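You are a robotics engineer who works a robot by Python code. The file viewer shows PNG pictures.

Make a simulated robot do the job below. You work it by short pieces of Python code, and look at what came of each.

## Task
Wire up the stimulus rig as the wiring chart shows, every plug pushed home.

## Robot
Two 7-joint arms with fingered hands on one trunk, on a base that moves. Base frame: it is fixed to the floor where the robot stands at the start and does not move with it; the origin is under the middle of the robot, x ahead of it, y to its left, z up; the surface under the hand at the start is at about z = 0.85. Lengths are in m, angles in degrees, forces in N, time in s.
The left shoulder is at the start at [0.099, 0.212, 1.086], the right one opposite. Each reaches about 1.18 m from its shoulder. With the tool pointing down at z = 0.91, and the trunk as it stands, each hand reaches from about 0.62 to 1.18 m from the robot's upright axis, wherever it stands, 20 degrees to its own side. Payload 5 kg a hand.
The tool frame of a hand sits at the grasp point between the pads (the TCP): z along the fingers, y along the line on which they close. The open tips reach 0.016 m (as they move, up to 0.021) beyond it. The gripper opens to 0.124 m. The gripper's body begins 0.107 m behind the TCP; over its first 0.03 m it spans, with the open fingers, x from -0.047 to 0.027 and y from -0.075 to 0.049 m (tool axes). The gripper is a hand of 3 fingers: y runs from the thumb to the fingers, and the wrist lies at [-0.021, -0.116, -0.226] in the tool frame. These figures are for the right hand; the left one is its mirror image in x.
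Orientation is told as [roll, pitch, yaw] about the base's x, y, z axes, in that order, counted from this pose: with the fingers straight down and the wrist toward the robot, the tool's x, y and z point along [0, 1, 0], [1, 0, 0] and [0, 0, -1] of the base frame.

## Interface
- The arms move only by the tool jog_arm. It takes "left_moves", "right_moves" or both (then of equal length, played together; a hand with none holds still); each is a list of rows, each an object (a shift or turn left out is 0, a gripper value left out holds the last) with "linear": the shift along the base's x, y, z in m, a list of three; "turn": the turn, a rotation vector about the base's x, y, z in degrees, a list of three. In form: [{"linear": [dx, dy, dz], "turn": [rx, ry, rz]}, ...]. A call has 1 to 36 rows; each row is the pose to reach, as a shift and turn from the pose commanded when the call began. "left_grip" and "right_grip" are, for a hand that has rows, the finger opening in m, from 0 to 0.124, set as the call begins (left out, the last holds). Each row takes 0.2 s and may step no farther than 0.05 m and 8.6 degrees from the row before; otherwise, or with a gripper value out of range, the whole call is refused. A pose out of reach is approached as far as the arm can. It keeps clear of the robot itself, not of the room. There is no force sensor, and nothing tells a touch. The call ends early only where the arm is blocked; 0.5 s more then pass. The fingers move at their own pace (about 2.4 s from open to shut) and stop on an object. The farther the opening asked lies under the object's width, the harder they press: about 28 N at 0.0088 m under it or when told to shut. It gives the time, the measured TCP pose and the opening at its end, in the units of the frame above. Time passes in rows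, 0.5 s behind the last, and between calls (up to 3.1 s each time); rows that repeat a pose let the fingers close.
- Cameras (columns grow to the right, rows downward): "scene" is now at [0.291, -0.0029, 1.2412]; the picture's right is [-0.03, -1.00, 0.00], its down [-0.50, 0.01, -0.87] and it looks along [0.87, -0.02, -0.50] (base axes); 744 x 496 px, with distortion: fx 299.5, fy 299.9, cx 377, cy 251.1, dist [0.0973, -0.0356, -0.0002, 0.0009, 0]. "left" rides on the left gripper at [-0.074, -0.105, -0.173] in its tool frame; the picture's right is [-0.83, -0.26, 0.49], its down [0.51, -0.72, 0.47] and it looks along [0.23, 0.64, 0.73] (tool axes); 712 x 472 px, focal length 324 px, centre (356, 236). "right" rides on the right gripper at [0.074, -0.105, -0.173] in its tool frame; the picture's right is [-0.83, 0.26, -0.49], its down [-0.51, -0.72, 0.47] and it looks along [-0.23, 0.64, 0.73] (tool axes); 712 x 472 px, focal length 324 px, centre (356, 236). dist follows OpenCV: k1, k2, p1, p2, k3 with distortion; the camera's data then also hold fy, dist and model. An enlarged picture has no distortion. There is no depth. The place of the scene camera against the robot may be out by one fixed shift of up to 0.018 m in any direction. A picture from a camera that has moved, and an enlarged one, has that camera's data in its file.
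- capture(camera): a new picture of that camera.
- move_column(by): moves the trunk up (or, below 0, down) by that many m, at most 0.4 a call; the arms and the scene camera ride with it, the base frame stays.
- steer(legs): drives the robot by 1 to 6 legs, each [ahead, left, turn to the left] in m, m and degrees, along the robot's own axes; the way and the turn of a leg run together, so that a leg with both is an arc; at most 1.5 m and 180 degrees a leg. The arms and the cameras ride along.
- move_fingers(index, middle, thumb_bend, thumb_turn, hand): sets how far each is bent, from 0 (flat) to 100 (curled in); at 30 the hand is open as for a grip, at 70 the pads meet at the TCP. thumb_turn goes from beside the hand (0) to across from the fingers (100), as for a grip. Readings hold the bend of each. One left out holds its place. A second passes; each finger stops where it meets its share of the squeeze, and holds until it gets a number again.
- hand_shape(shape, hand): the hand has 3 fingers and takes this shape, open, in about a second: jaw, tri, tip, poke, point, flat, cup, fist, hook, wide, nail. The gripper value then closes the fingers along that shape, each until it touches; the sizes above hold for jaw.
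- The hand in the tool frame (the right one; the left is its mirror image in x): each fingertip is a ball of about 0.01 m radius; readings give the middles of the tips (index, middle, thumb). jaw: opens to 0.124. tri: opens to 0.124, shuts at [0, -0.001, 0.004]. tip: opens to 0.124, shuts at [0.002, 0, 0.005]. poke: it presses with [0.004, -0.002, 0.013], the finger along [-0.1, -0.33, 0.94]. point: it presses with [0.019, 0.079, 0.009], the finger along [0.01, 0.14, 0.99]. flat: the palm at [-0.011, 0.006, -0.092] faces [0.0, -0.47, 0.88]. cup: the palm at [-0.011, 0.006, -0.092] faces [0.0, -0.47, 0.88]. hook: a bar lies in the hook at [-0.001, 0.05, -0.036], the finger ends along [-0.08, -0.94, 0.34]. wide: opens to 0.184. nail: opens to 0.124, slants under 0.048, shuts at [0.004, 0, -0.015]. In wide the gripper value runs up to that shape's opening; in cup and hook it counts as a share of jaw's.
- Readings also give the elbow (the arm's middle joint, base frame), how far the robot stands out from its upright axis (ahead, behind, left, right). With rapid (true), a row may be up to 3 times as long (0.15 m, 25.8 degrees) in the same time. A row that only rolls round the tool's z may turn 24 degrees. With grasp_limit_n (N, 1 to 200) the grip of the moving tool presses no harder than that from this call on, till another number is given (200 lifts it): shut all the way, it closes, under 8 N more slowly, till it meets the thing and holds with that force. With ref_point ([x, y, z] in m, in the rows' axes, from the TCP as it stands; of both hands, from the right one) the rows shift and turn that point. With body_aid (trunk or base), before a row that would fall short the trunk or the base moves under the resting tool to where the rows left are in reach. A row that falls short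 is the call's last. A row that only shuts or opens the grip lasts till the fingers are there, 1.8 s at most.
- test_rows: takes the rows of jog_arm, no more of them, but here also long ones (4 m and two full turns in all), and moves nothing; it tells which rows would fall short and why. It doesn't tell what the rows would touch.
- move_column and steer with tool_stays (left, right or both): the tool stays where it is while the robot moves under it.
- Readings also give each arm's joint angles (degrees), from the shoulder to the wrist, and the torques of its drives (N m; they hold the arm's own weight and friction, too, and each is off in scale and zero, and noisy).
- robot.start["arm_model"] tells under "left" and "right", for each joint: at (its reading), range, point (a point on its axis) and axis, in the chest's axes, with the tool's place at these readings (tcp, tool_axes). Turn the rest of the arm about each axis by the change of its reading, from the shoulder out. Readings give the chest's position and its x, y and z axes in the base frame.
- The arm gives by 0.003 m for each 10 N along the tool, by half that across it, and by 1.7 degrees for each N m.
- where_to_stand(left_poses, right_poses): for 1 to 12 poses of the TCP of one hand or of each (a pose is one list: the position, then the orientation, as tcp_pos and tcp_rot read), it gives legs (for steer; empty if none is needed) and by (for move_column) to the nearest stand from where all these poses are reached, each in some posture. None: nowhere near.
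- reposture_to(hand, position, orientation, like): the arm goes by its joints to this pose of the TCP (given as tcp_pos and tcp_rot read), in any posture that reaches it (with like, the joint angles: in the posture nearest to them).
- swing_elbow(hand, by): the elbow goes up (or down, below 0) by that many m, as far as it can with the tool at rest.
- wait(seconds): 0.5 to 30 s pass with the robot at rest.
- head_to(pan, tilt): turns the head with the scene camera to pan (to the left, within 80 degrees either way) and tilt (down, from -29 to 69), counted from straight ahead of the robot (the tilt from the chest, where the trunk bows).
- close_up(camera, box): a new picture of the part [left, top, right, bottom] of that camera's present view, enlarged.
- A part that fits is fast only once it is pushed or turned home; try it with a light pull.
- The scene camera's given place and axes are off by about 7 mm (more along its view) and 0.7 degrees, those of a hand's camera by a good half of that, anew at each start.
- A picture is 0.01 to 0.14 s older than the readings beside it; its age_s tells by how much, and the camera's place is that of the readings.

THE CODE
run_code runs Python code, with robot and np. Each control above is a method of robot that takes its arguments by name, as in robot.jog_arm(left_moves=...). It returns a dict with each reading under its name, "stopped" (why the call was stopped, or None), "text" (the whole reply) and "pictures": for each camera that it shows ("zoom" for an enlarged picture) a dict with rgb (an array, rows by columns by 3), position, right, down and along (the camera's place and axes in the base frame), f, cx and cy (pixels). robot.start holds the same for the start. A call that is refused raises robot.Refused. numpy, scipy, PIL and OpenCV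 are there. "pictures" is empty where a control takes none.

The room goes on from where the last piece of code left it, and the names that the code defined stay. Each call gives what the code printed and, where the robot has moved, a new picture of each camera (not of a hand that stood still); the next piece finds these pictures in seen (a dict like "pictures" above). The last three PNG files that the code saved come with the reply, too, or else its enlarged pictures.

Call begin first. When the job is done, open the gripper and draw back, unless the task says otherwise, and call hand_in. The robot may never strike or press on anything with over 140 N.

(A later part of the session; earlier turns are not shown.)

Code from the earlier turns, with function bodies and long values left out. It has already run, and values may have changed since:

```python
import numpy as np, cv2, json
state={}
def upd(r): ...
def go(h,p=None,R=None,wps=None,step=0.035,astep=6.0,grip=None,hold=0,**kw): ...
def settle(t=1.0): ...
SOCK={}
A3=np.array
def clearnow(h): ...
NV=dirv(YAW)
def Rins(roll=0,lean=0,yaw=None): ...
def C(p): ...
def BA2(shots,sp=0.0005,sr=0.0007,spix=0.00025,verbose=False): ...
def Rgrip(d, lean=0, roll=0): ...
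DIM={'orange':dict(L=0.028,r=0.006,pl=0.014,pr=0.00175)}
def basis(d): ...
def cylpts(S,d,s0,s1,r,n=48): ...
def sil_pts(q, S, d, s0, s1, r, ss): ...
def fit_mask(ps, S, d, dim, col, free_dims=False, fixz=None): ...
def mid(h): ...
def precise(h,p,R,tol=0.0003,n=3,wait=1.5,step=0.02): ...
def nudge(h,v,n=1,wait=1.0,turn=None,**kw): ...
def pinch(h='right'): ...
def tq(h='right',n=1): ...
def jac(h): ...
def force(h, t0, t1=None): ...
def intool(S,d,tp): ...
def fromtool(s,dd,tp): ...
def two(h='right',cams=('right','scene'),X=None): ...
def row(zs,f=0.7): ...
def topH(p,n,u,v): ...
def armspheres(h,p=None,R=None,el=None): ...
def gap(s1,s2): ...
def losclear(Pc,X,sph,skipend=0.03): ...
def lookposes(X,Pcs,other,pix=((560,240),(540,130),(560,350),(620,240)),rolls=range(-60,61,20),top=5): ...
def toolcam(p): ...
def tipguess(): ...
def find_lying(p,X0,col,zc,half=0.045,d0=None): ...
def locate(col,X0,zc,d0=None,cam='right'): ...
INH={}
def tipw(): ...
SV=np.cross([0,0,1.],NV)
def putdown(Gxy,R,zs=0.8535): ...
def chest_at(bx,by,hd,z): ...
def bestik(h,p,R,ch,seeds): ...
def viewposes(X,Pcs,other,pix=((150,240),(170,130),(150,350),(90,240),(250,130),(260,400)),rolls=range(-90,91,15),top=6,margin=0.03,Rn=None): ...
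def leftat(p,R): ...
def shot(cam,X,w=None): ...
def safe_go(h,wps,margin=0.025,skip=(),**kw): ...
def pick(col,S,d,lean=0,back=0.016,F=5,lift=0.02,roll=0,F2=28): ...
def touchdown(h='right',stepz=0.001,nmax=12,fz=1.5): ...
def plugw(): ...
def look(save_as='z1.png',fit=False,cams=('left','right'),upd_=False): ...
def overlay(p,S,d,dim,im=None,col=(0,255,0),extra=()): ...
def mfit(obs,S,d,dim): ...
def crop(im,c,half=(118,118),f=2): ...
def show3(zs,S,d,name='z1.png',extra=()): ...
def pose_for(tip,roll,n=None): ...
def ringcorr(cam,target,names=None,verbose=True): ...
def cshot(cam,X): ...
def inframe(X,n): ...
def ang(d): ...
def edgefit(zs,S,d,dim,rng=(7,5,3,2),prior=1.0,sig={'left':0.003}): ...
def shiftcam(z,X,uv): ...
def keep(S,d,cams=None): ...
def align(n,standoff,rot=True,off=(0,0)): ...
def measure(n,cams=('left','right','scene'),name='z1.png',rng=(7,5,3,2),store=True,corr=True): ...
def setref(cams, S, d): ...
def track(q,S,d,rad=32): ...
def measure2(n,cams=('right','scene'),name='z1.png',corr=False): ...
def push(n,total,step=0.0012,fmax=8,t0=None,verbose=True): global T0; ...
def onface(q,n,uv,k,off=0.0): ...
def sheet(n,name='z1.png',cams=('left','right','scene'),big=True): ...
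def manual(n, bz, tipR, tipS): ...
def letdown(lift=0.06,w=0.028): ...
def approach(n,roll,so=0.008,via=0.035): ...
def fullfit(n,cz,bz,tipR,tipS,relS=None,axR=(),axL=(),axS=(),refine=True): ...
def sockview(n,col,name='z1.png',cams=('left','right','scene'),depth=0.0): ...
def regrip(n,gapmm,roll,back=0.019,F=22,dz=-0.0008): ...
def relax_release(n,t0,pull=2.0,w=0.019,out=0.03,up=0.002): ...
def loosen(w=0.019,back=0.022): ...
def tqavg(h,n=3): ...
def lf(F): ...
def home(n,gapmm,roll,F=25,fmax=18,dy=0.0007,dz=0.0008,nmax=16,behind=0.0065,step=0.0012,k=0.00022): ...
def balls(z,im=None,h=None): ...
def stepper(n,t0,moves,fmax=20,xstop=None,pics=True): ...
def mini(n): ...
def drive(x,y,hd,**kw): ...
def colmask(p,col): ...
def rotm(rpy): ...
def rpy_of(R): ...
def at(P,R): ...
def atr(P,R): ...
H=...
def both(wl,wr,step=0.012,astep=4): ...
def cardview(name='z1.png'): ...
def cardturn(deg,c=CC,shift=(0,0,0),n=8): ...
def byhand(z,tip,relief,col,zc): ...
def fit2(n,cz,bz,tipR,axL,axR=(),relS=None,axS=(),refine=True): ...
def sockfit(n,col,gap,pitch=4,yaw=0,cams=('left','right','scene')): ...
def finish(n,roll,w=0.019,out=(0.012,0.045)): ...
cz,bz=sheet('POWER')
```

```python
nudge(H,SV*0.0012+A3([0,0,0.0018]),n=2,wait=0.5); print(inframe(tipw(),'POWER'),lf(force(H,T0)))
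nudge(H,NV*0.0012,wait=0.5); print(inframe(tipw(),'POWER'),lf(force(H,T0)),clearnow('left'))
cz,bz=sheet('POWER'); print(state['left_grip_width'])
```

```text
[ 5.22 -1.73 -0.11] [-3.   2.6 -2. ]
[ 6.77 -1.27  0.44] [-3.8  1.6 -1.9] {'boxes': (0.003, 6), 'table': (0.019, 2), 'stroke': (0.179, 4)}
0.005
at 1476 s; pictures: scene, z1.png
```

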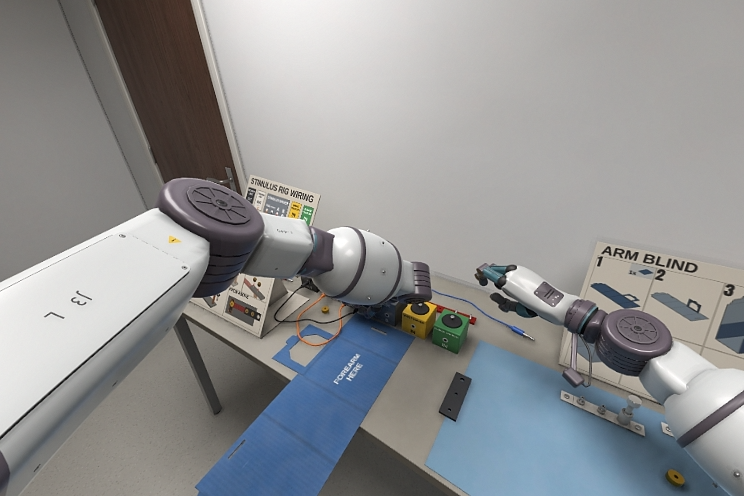

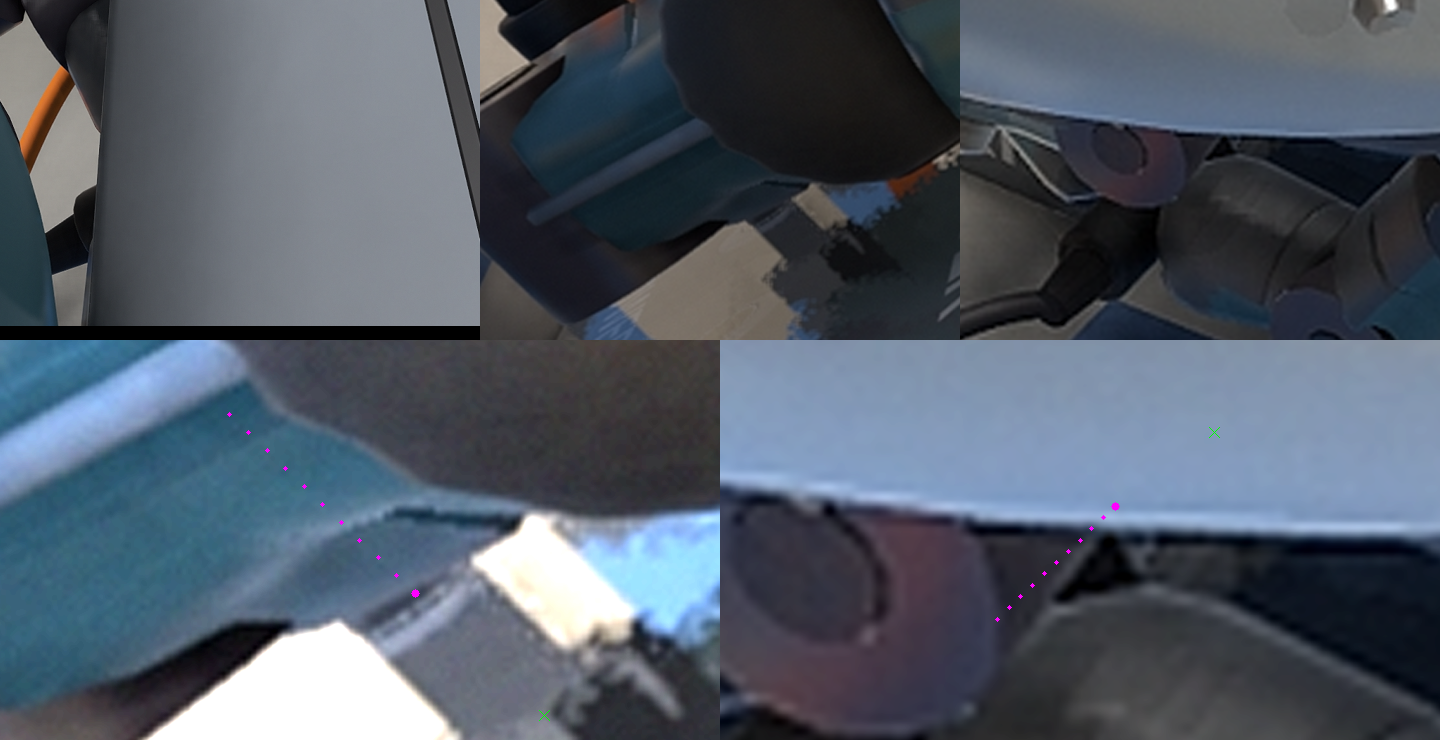

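```python
upd(robot.jog_arm(left_moves=[{}]*4,left_grip=0.016)); 
nudge(H,-NV*0.018,n=4,wait=0.5); print(inframe(pinch(H),'POWER'),clearnow('left'))
upd(robot.swing_elbow(hand='left',by=0.06)); settle(1.0)
S_,d_=sockfit('POWER','black',0.0056,pitch=5)
```

```text
[-36.42  -0.51   6.4 ] {'table': (0.017, 2), 'boxes': (0.019, 7), 'stroke': (0.168, 4)}
at 1482 s; pictures: scene, left, z1.png
```

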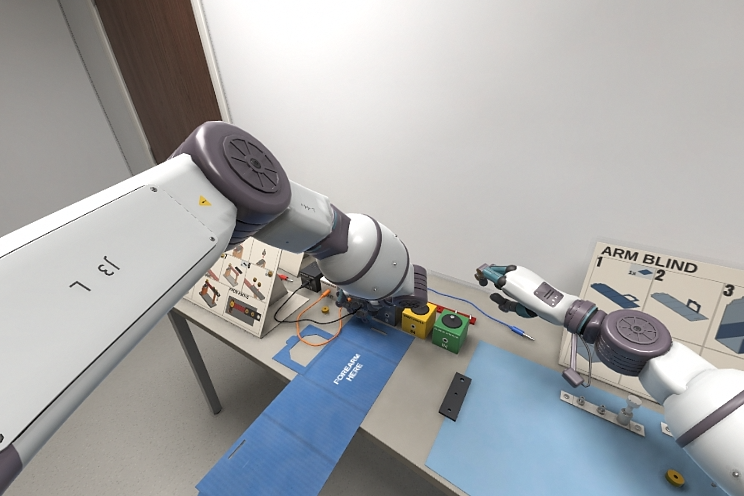

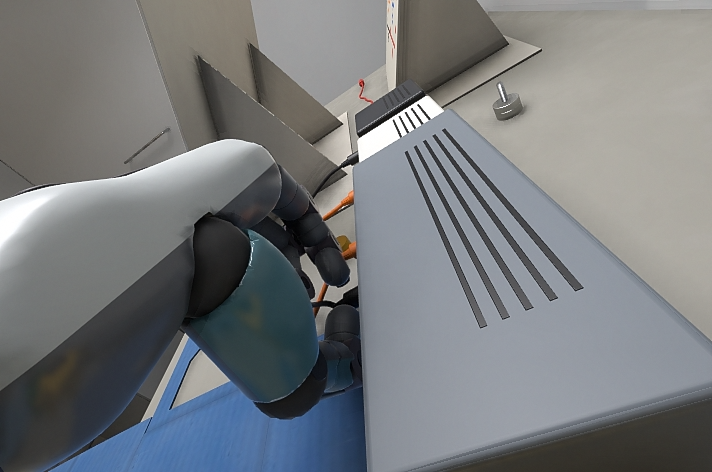

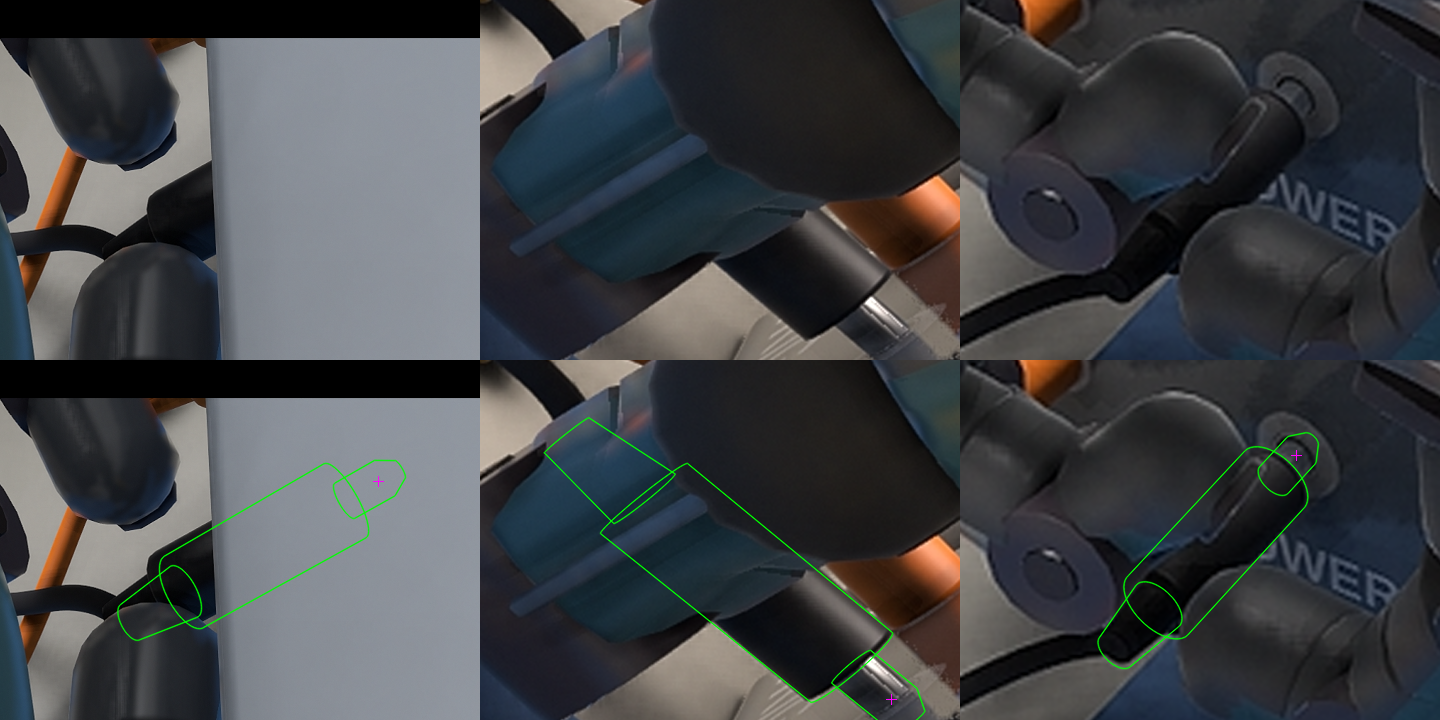

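```python
def reliefgrip(n,col,gap,pitch,roll,back=0.0068):
    dim=DIM[col]; d=NV+A3([0,0,np.radians(pitch)]); d/=np.linalg.norm(d); Lr=gap+dim['L']+back
    Rg=Rins(roll,0); G=SOCK[n]-d*Lr+SV*0.0013+A3([0,0,0.001])
    go(H,G-Rg@mid(H),Rg,step=0.004,astep=2.5); settle(1.5); print(inframe(pinch(H),n),'want',inframe(G,n))
    dv=G-pinch(H)
    if np.linalg.norm(dv)>0.0012: nudge(H,dv*0.6,wait=1.0); print(inframe(pinch(H),n))
    t0=tqavg(H)
    upd(robot.jog_arm(left_moves=[{}]*8,left_grip=0.0,grasp_limit_n=5)); settle(0.5)
    print(state['left_grip_width'],inframe(pinch(H),n),lf(force(H,t0,tqavg(H,2))))
    nudge(H,A3([0,0,Lr*np.radians(pitch)*0.9])+NV*0.0008,n=3,wait=0.5)
    print(state['left_grip_width'],inframe(pinch(H),n),lf(force(H,t0,tqavg(H,2))))
    sockfit(n,col,gap,pitch=0); return t0
t0=reliefgrip('POWER','black',0.0058,4.5,20); print(state['left_joint angles'],state['left_elbow'])
```

```text
[-41.01   2.02  -0.65] want [-40.48   1.3   -2.18]
[-40.62   0.55  -3.84]
0.0011 [-39.98   0.45  -3.81] [-0.7  1.4 -0.9]
0.001 [-39.64   1.23   0.45] [-1.1  3.4 -2.6]
[115.2, 16.0, -134.8, 73.8, 62.3, -87.4, 137.9] [0.4173, -0.3622, 1.3105]
at 1495 s; pictures: scene, left, z1.png
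```

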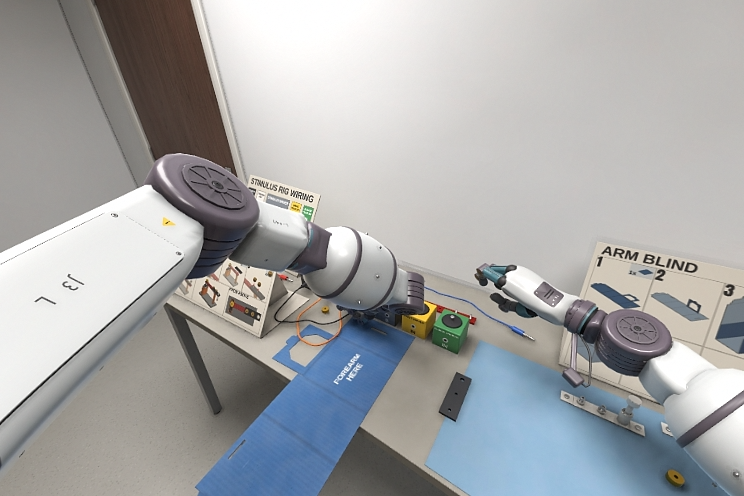

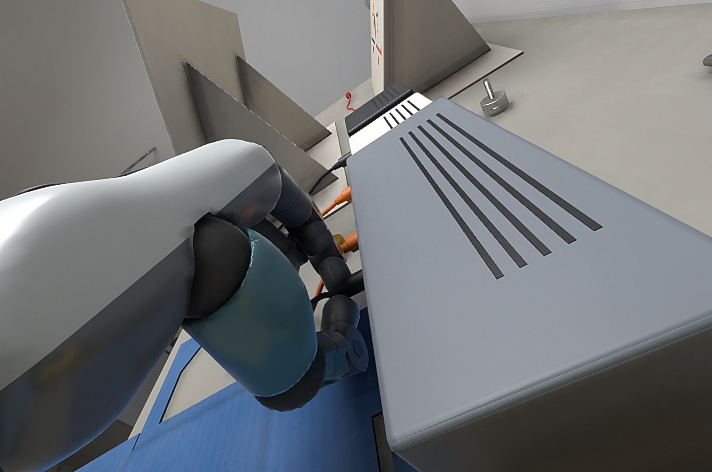

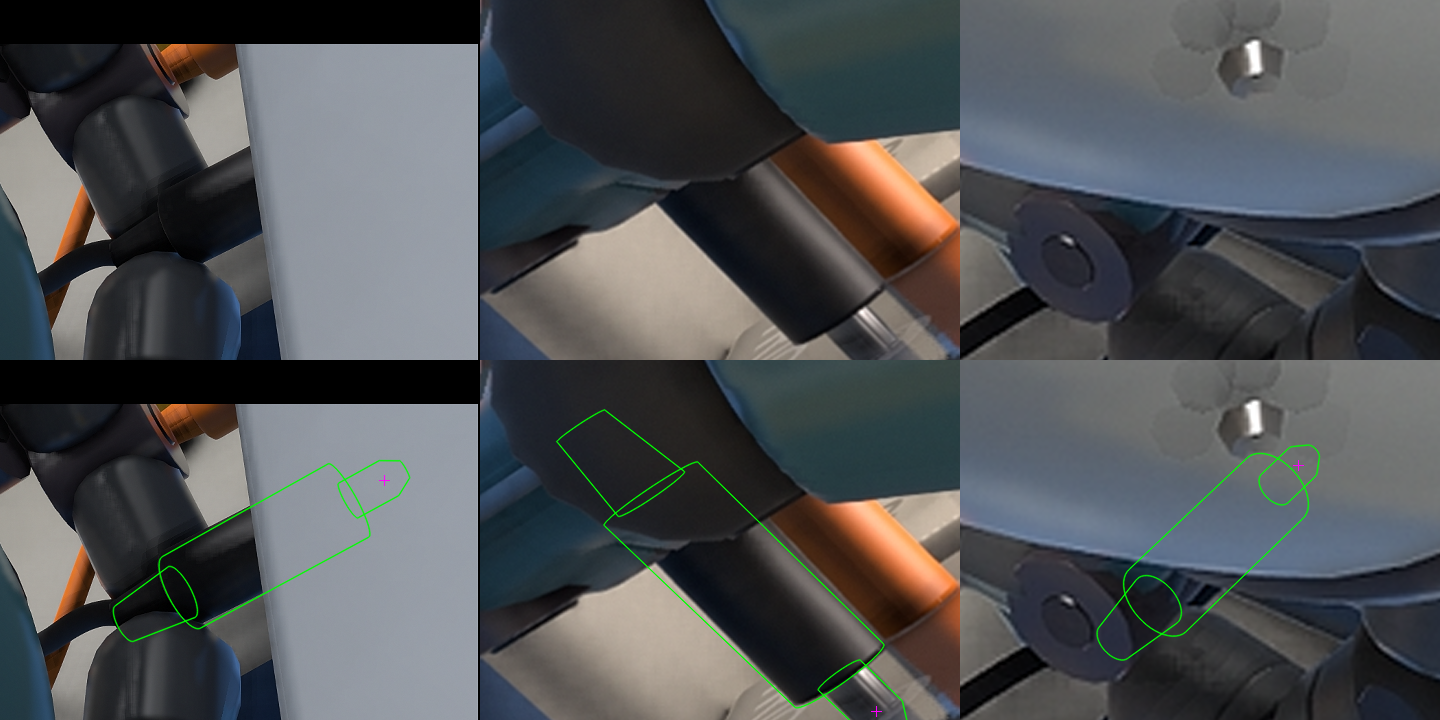

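```python
nudge(H,[0,0,-0.0015],wait=0)
upd(robot.jog_arm(left_moves=[{}]*4,left_grip=0.014)); settle(0.5)
nudge(H,NV*0.0003+A3([0,0,0.001]),wait=1.0); print(inframe(pinch(H),'POWER'))
S_,d_=sockfit('POWER','black',0.0058,pitch=4.5); import shutil; shutil.copy('z1.png','z0.png')
t0=tqavg(H)
upd(robot.jog_arm(left_moves=[{}]*8,left_grip=0.0,grasp_limit_n=5)); settle(0.5)
print(state['left_grip_width'],inframe(pinch(H),'POWER'),lf(force(H,t0,tqavg(H,2))))
S_,d_=sockfit('POWER','black',0.0058,pitch=0)
```

```text
[-39.62   1.42   0.12]
0.0036 [-39.35   1.07  -0.19] [-0.8 -0.2  0.1]
at 1504 s; pictures: scene, z0.png, z1.png
```

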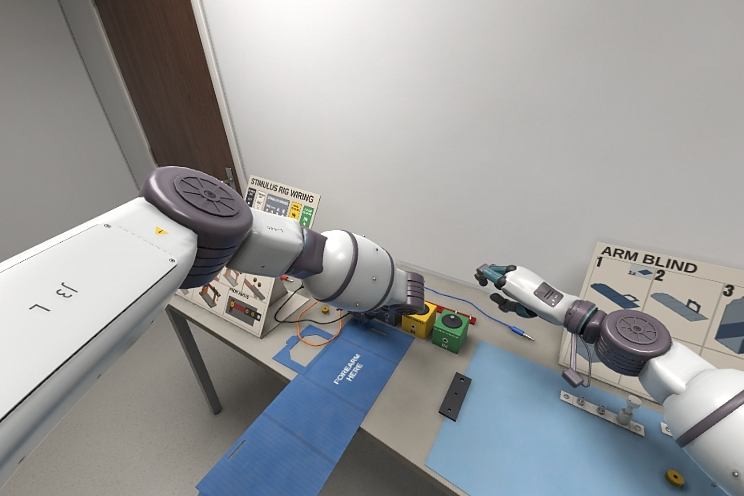

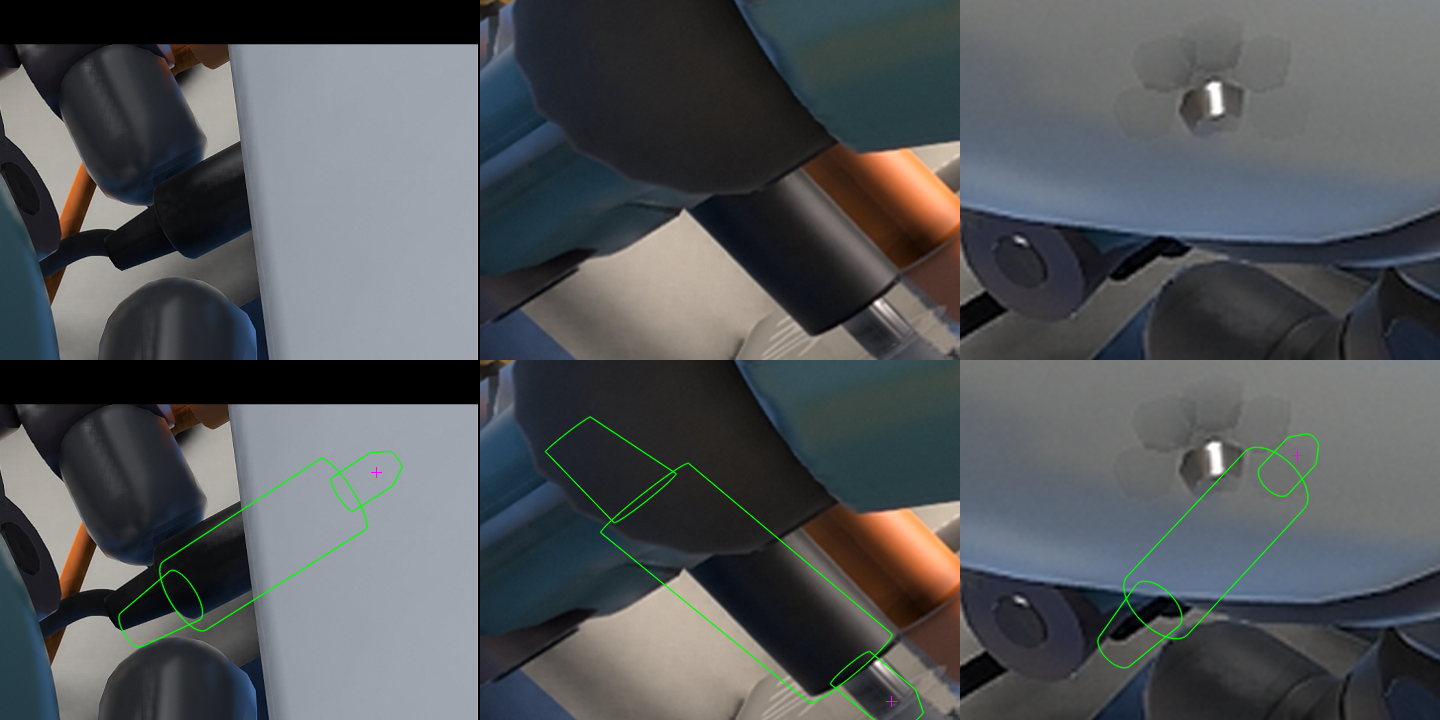

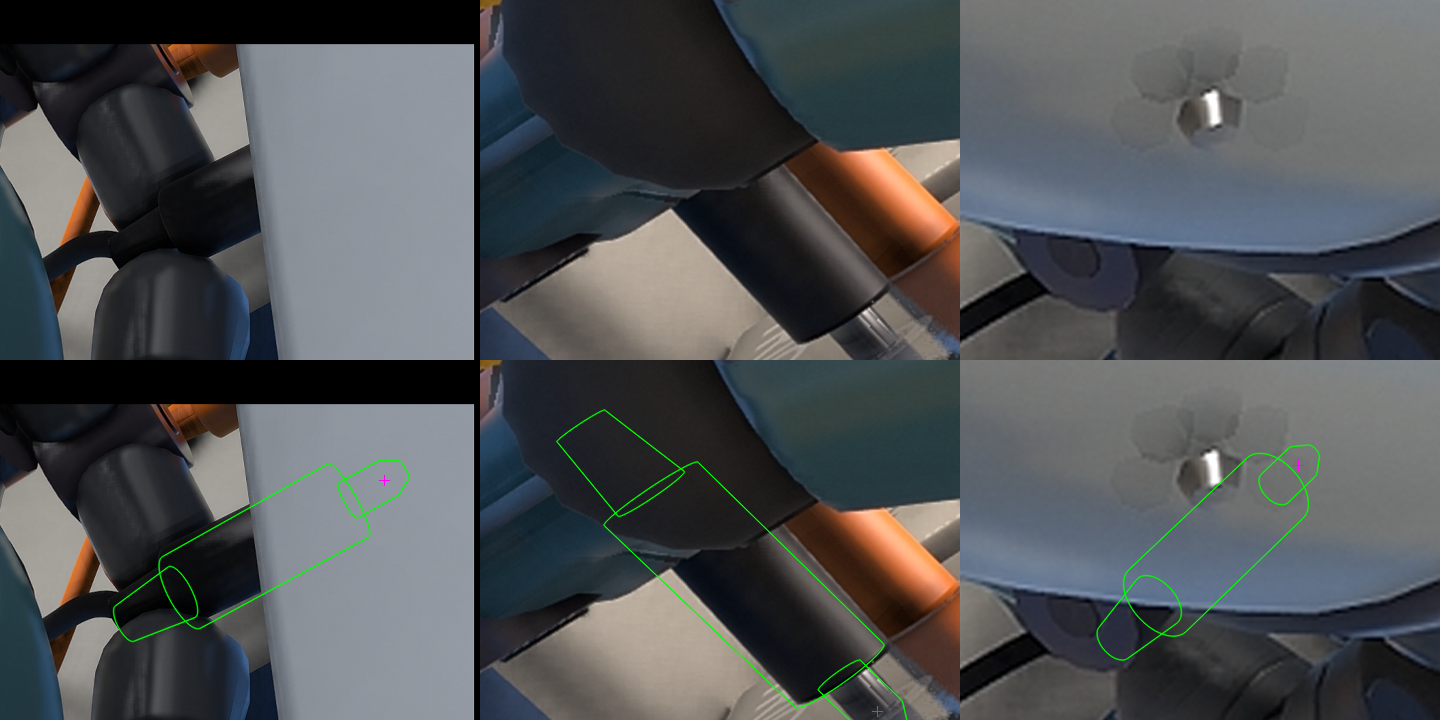

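```python
upd(robot.jog_arm(left_moves=[{}]*4,left_grip=0.016)); settle(0.5)
nudge(H,SV*0.0005+A3([0,0,0.0038]),n=2,wait=1.0); print(inframe(pinch(H),'POWER'))
S_,d_=sockfit('POWER','black',0.0058,pitch=0); shutil.copy('z1.png','z0.png')
t0=tqavg(H)
upd(robot.jog_arm(left_moves=[{}]*8,left_grip=0.0,grasp_limit_n=5)); settle(0.5)
print(state['left_grip_width'],inframe(pinch(H),'POWER'),lf(force(H,t0,tqavg(H,2))))
S_,d_=sockfit('POWER','black',0.0058,pitch=0)
```

```text
[-39.36   0.97   5.13]
0.0021 [-40.63   0.15   3.27] [-1.5  0.2  0.6]
at 1514 s; pictures: scene, left, z0.png, z1.png
```

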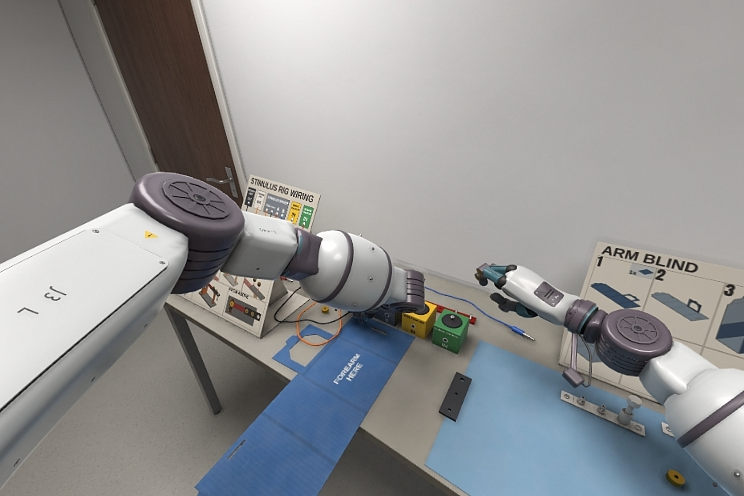

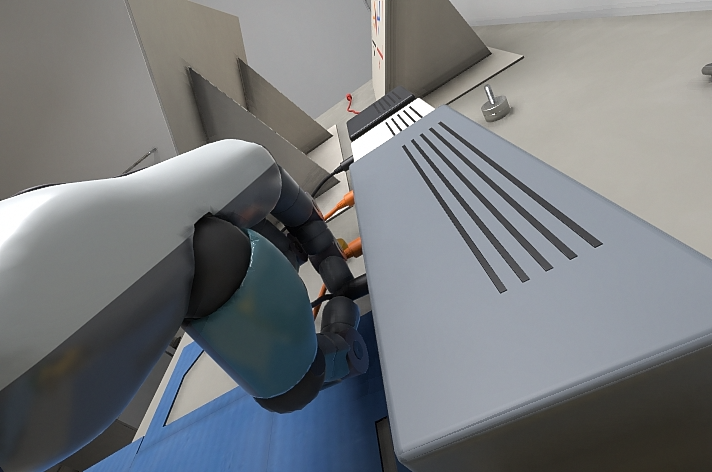

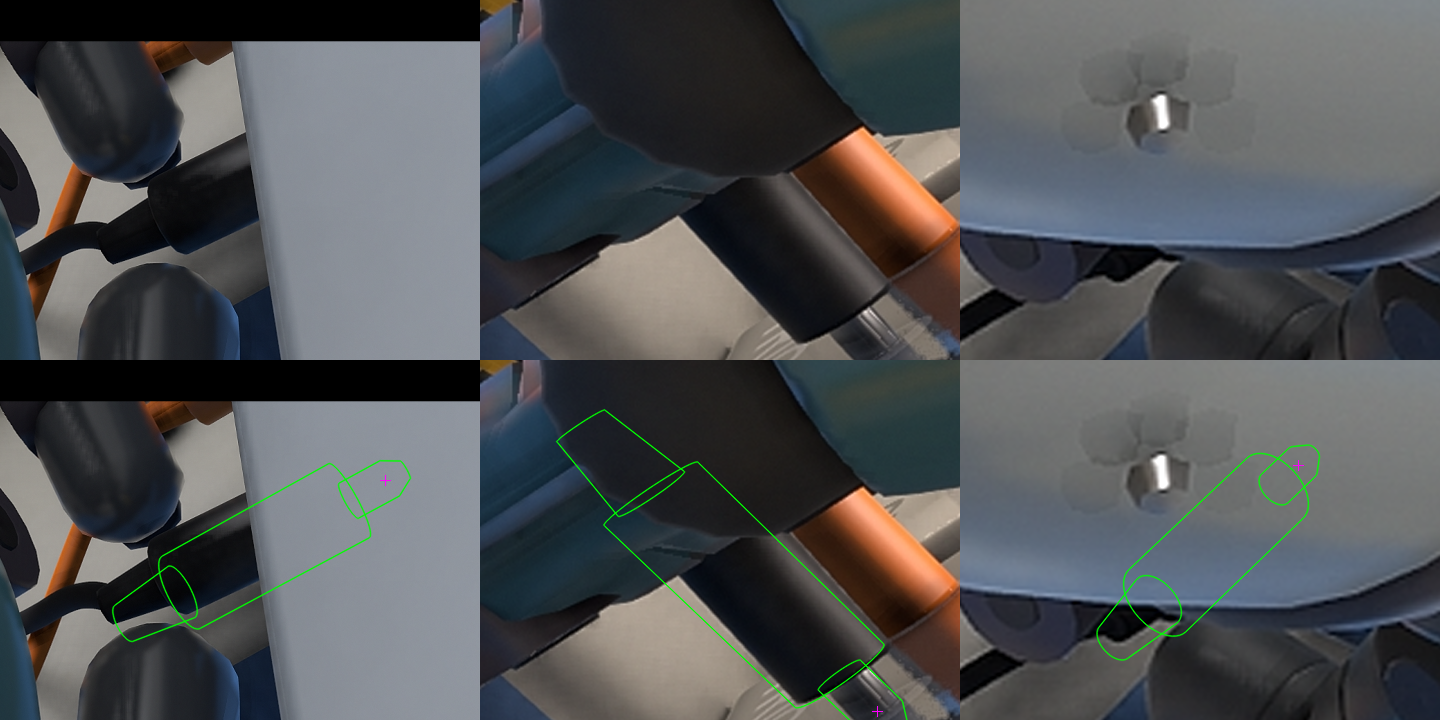

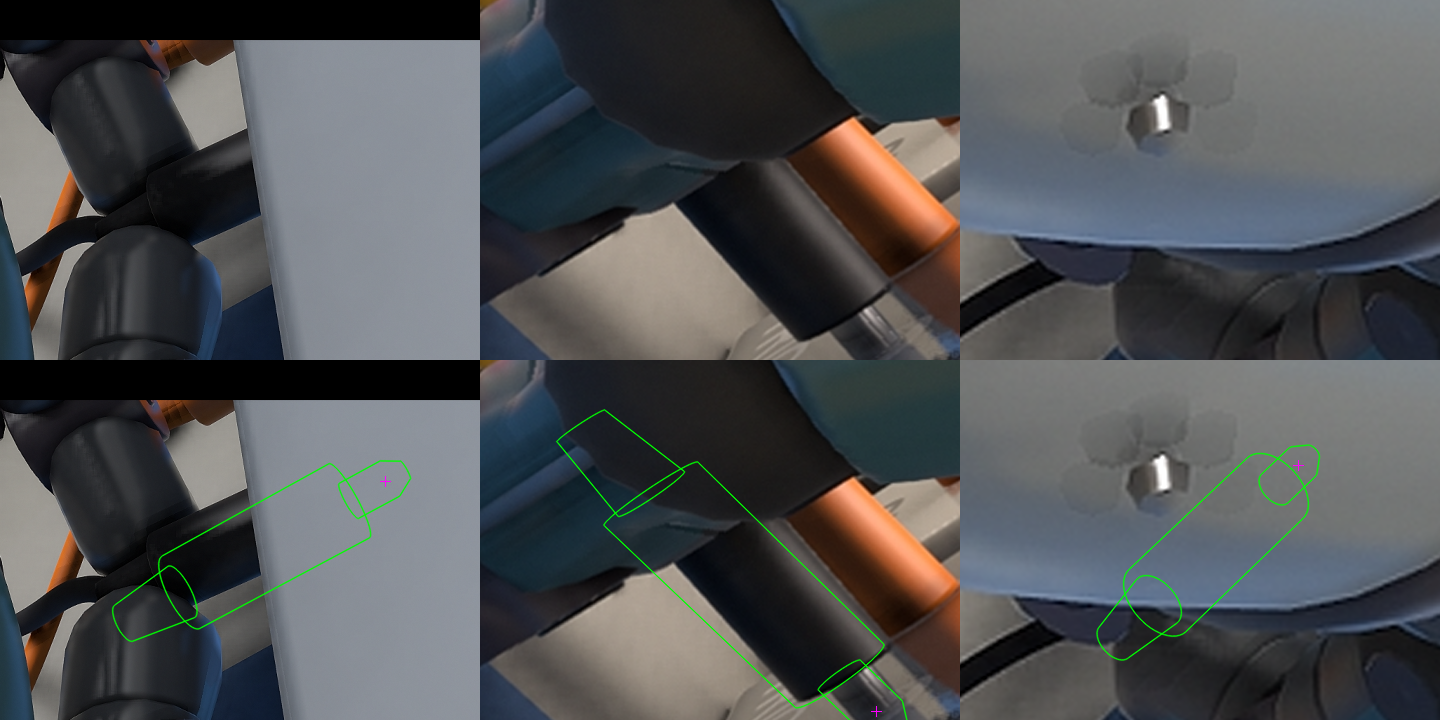

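```python
nudge(H,NV*0.0015+A3([0,0,-0.0033]),n=3,wait=0.5)
print(state['left_grip_width'],inframe(pinch(H),'POWER'),lf(force(H,t0,tqavg(H,2))))
S_,d_=sockfit('POWER','black',0.0058,pitch=0)
```

```text
0.002 [-38.93   2.12   2.08] [-2.3  2.  -1.6]
at 1516 s; pictures: scene, z1.png
```

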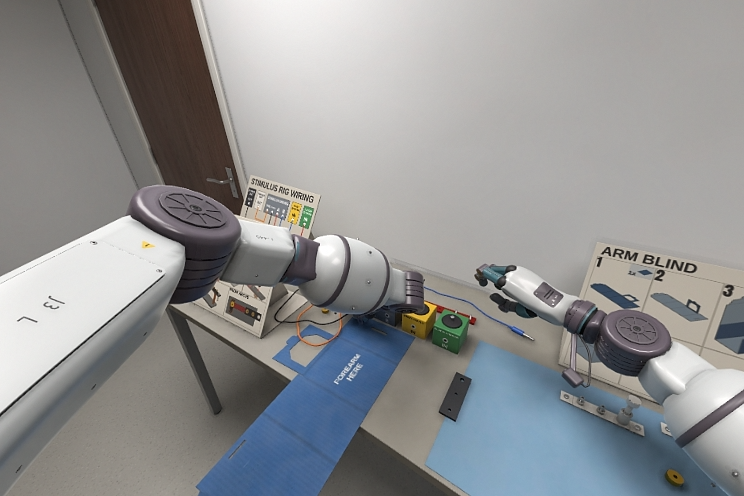

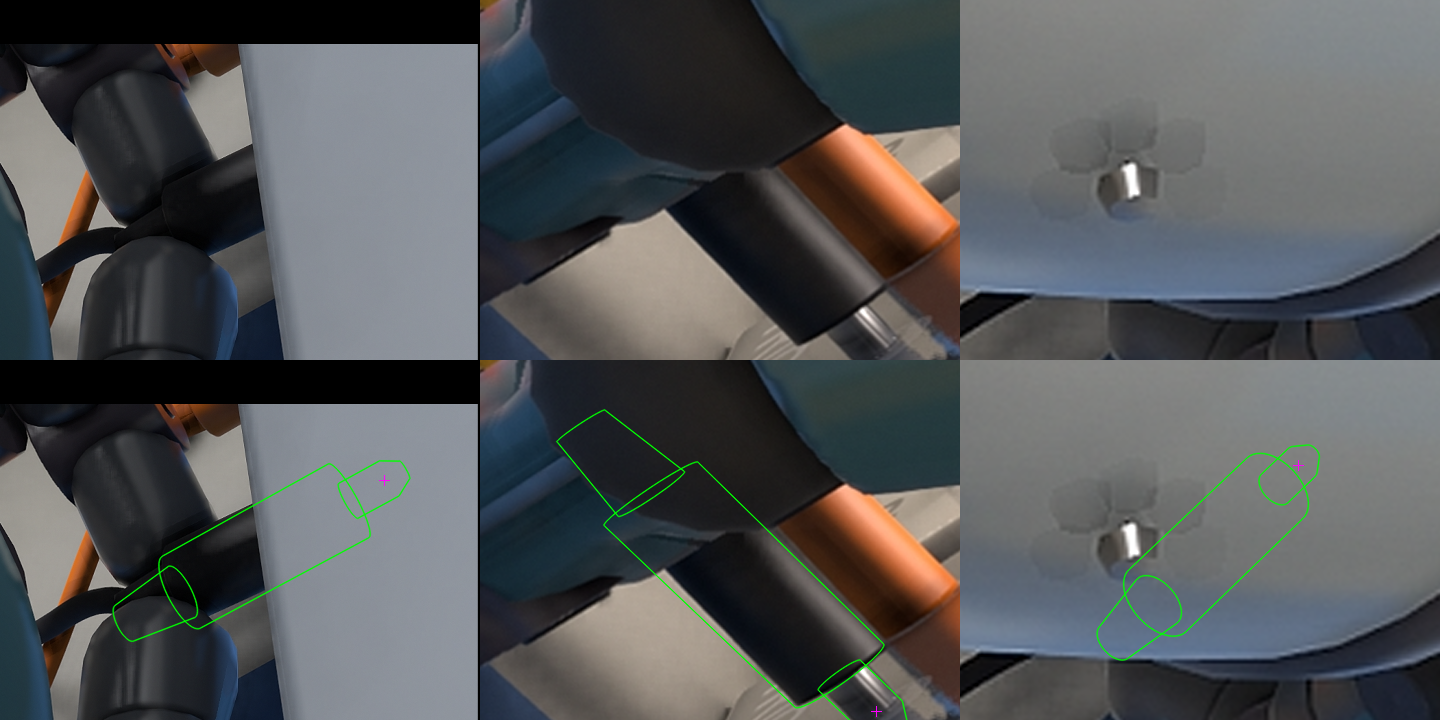

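```python
upd(robot.jog_arm(left_moves=[{}]*4,left_grip=0.0,grasp_limit_n=12))
stepper('POWER',t0,[(1.2,0,-0.8),(1.2,0,-0.5)]+[(1.2,0,0)]*5,fmax=15,xstop=-31); print(clearnow('left'))
```

```text
0 (1.2, 0, -0.8) [-38.22   1.95   1.33] [-5.9  3.1 -1.9] 0.0021
1 (1.2, 0, -0.5) [-39.23   2.06  -0.47] [-7.   3.2 -2.6] 0.0021
2 (1.2, 0, 0) [-38.09   3.55   0.83] [-8.4  3.2 -2.5] 0.0021
3 (1.2, 0, 0) [-37.17   3.13  -0.07] [-9.8  3.1 -3.2] 0.002
4 (1.2, 0, 0) [-37.78   3.24   1.5 ] [-11.3   3.6  -3.9] 0.002
5 (1.2, 0, 0) [-37.38   4.13  -0.09] [-13.8   3.7  -4.7] 0.002
6 (1.2, 0, 0) [-35.83   4.68   0.41] [-15.2   3.5  -5.4] 0.0021
{'table': (0.009, 2), 'boxes': (0.018, 4), 'stroke': (0.17, 4)}
at 1528 s; pictures: scene, left, z0.png
```

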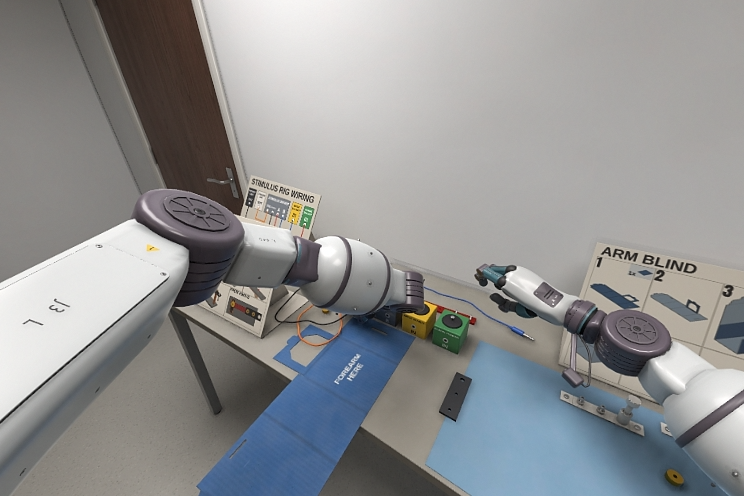

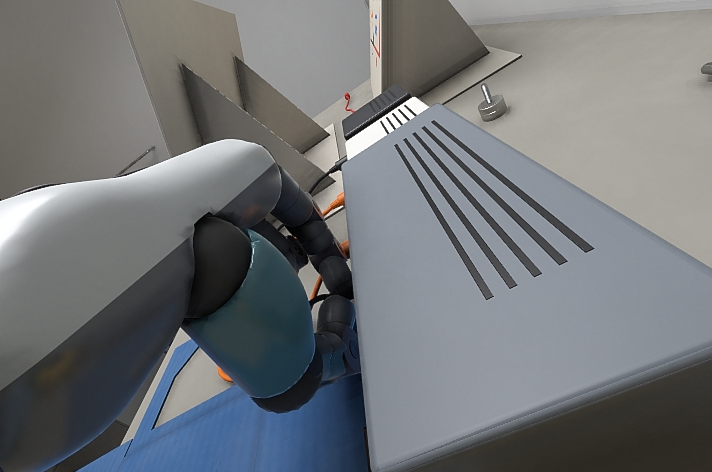

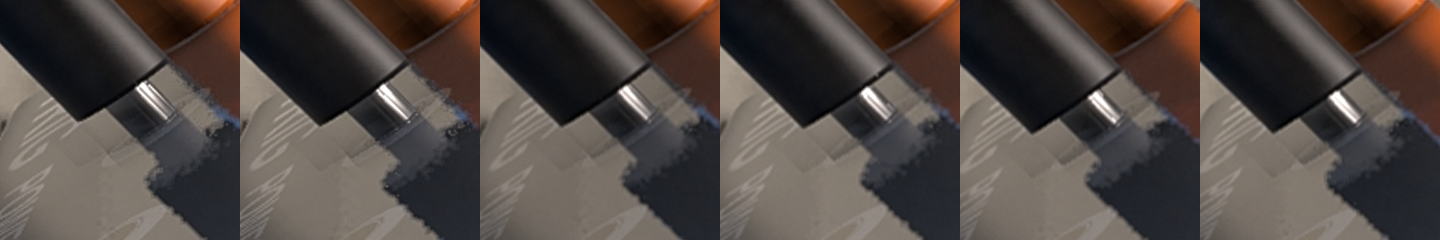

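```python
stepper('POWER',t0,[(0,-1.2,0),(0,-1.2,0.3),(0,-1.0,0.3)],fmax=19,xstop=-30.5); print(clearnow('left'))
_=sockfit('POWER','black',0.004,pitch=0)
```

```text
0 (0, -1.2, 0) [-33.95   2.34   0.9 ] [-9.1  3.1 -3.8] 0.0024
1 (0, -1.2, 0.3) [-32.94   2.23   0.5 ] [-9.3  4.  -3.6] 0.0024
2 (0, -1.0, 0.3) [-33.1    0.71   1.4 ] [-7.3  4.1 -3.3] 0.0024
{'table': (0.01, 2), 'boxes': (0.016, 4), 'stroke': (0.174, 4)}
at 1533 s; pictures: scene, left, z0.png, z1.png
```

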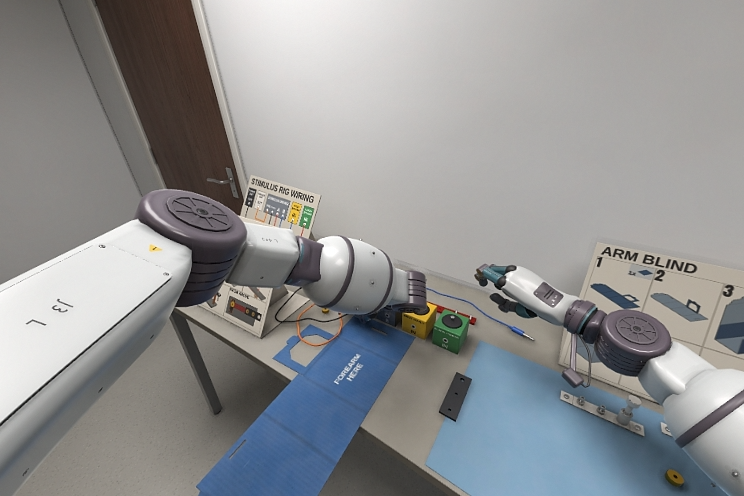

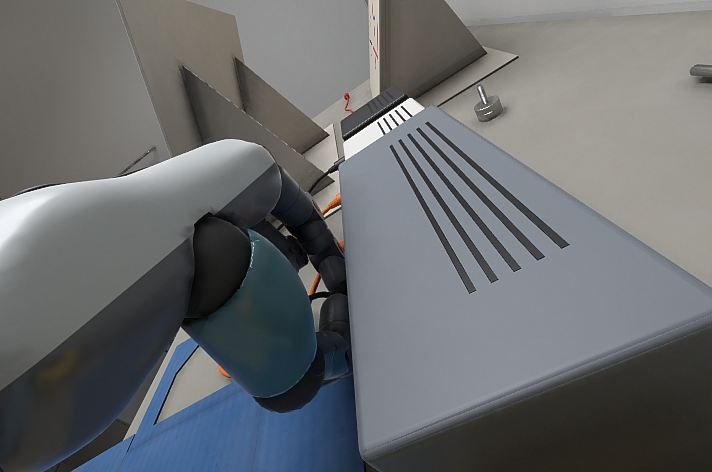

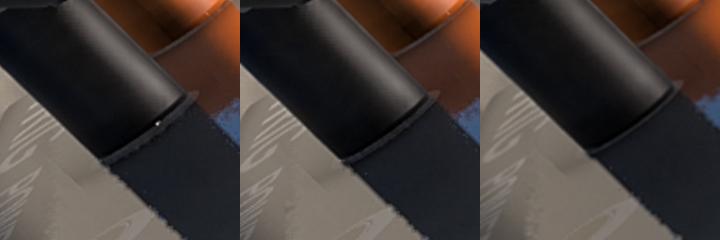

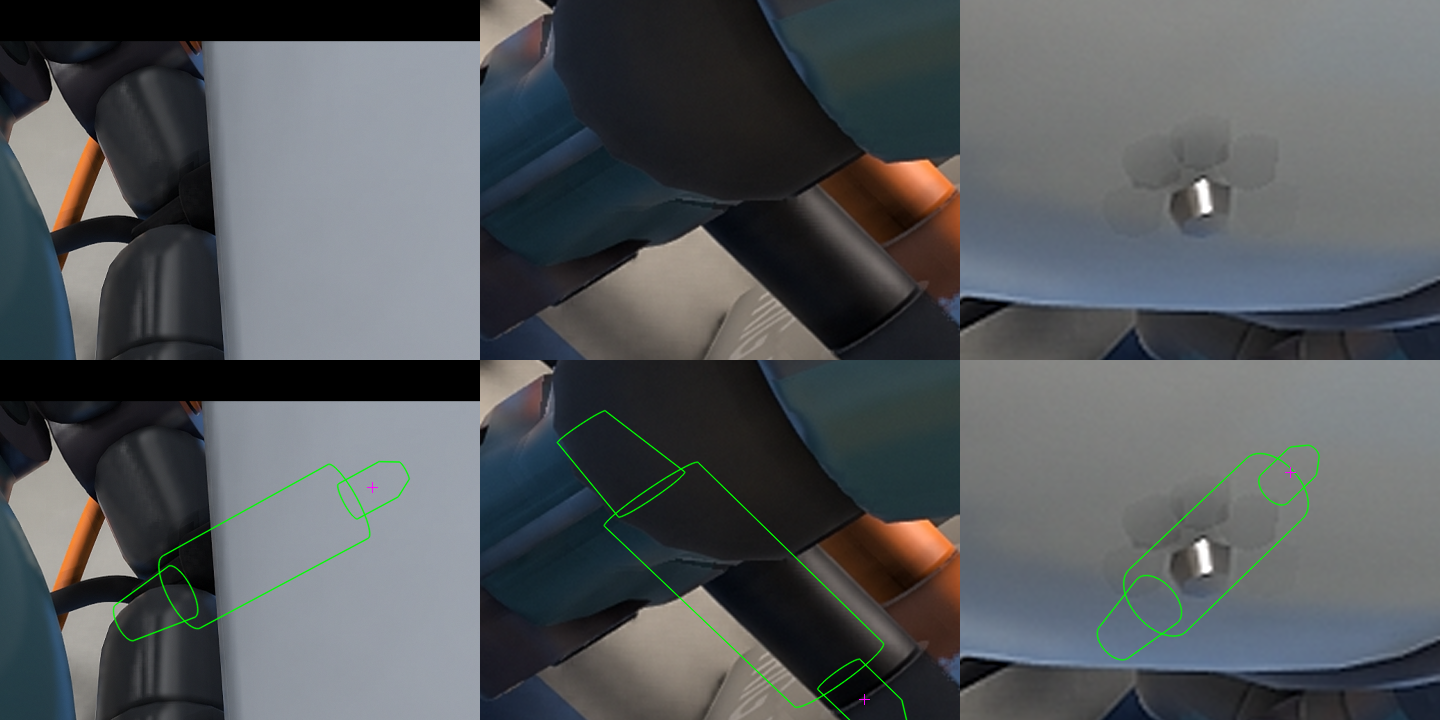

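```python
stepper('POWER',t0,[(1.0,0,0),(1.0,0,0),(0.8,0,0)],fmax=11.5,xstop=-29.5)
def finish(n,roll,w=0.019,out=(0.012,0.045),back=0.004):
    dim=DIM[INH['col']]
    nudge(H,-NV*0.005,n=3,wait=0.5); upd(robot.jog_arm(**{H+'_moves':[{}]*5,H+'_grip':w})); settle(0.5)
    Rg=Rins(roll,0); G=SOCK[n]-NV*(dim['L']-back)+SV*0.0012+A3([0,0,0.002])
    go(H,G-Rg@mid(H),Rg,step=0.005,astep=3); settle(1.0); t0=tqavg(H,2)
    upd(robot.jog_arm(**{H+'_moves':[{}]*8,H+'_grip':0.0},grasp_limit_n=5)); settle(0.5)
    nudge(H,-NV*0.003,n=3,wait=0); print('light pull',lf(force(H,t0,tqavg(H,2))))
    upd(robot.jog_arm(**{H+'_moves':[{}]*5,H+'_grip':w})); settle(0.5)
    nudge(H,-NV*out[0]+A3([0,0,0.006]),n=3,wait=0); nudge(H,-NV*0.01+A3([0,0,out[1]-0.006]),n=3,wait=1.5)
finish('POWER',20,out=(0.012,0.06)); print(clearnow('left')); ringcorr('right','POWER',verbose=False); _=sockview('POWER','black',depth=0.0)
```

```text
0 (1.0, 0, 0) [-32.68   0.55   1.  ] [-10.3   3.8  -2.6] 0.0026
1 (1.0, 0, 0) [-34.09   0.87   0.29] [-10.6   6.1  -3.8] 0.0028
2 (0.8, 0, 0) [-33.61   0.66   0.23] [-13.2   2.9  -4.1] 0.0028
light pull [ 3.5  2.4 -0.5]
{'boxes': (0.037, 1), 'table': (0.073, 2), 'stroke': (0.149, 4)}
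at 1554 s; pictures: scene, left, z0.png, z1.png
```

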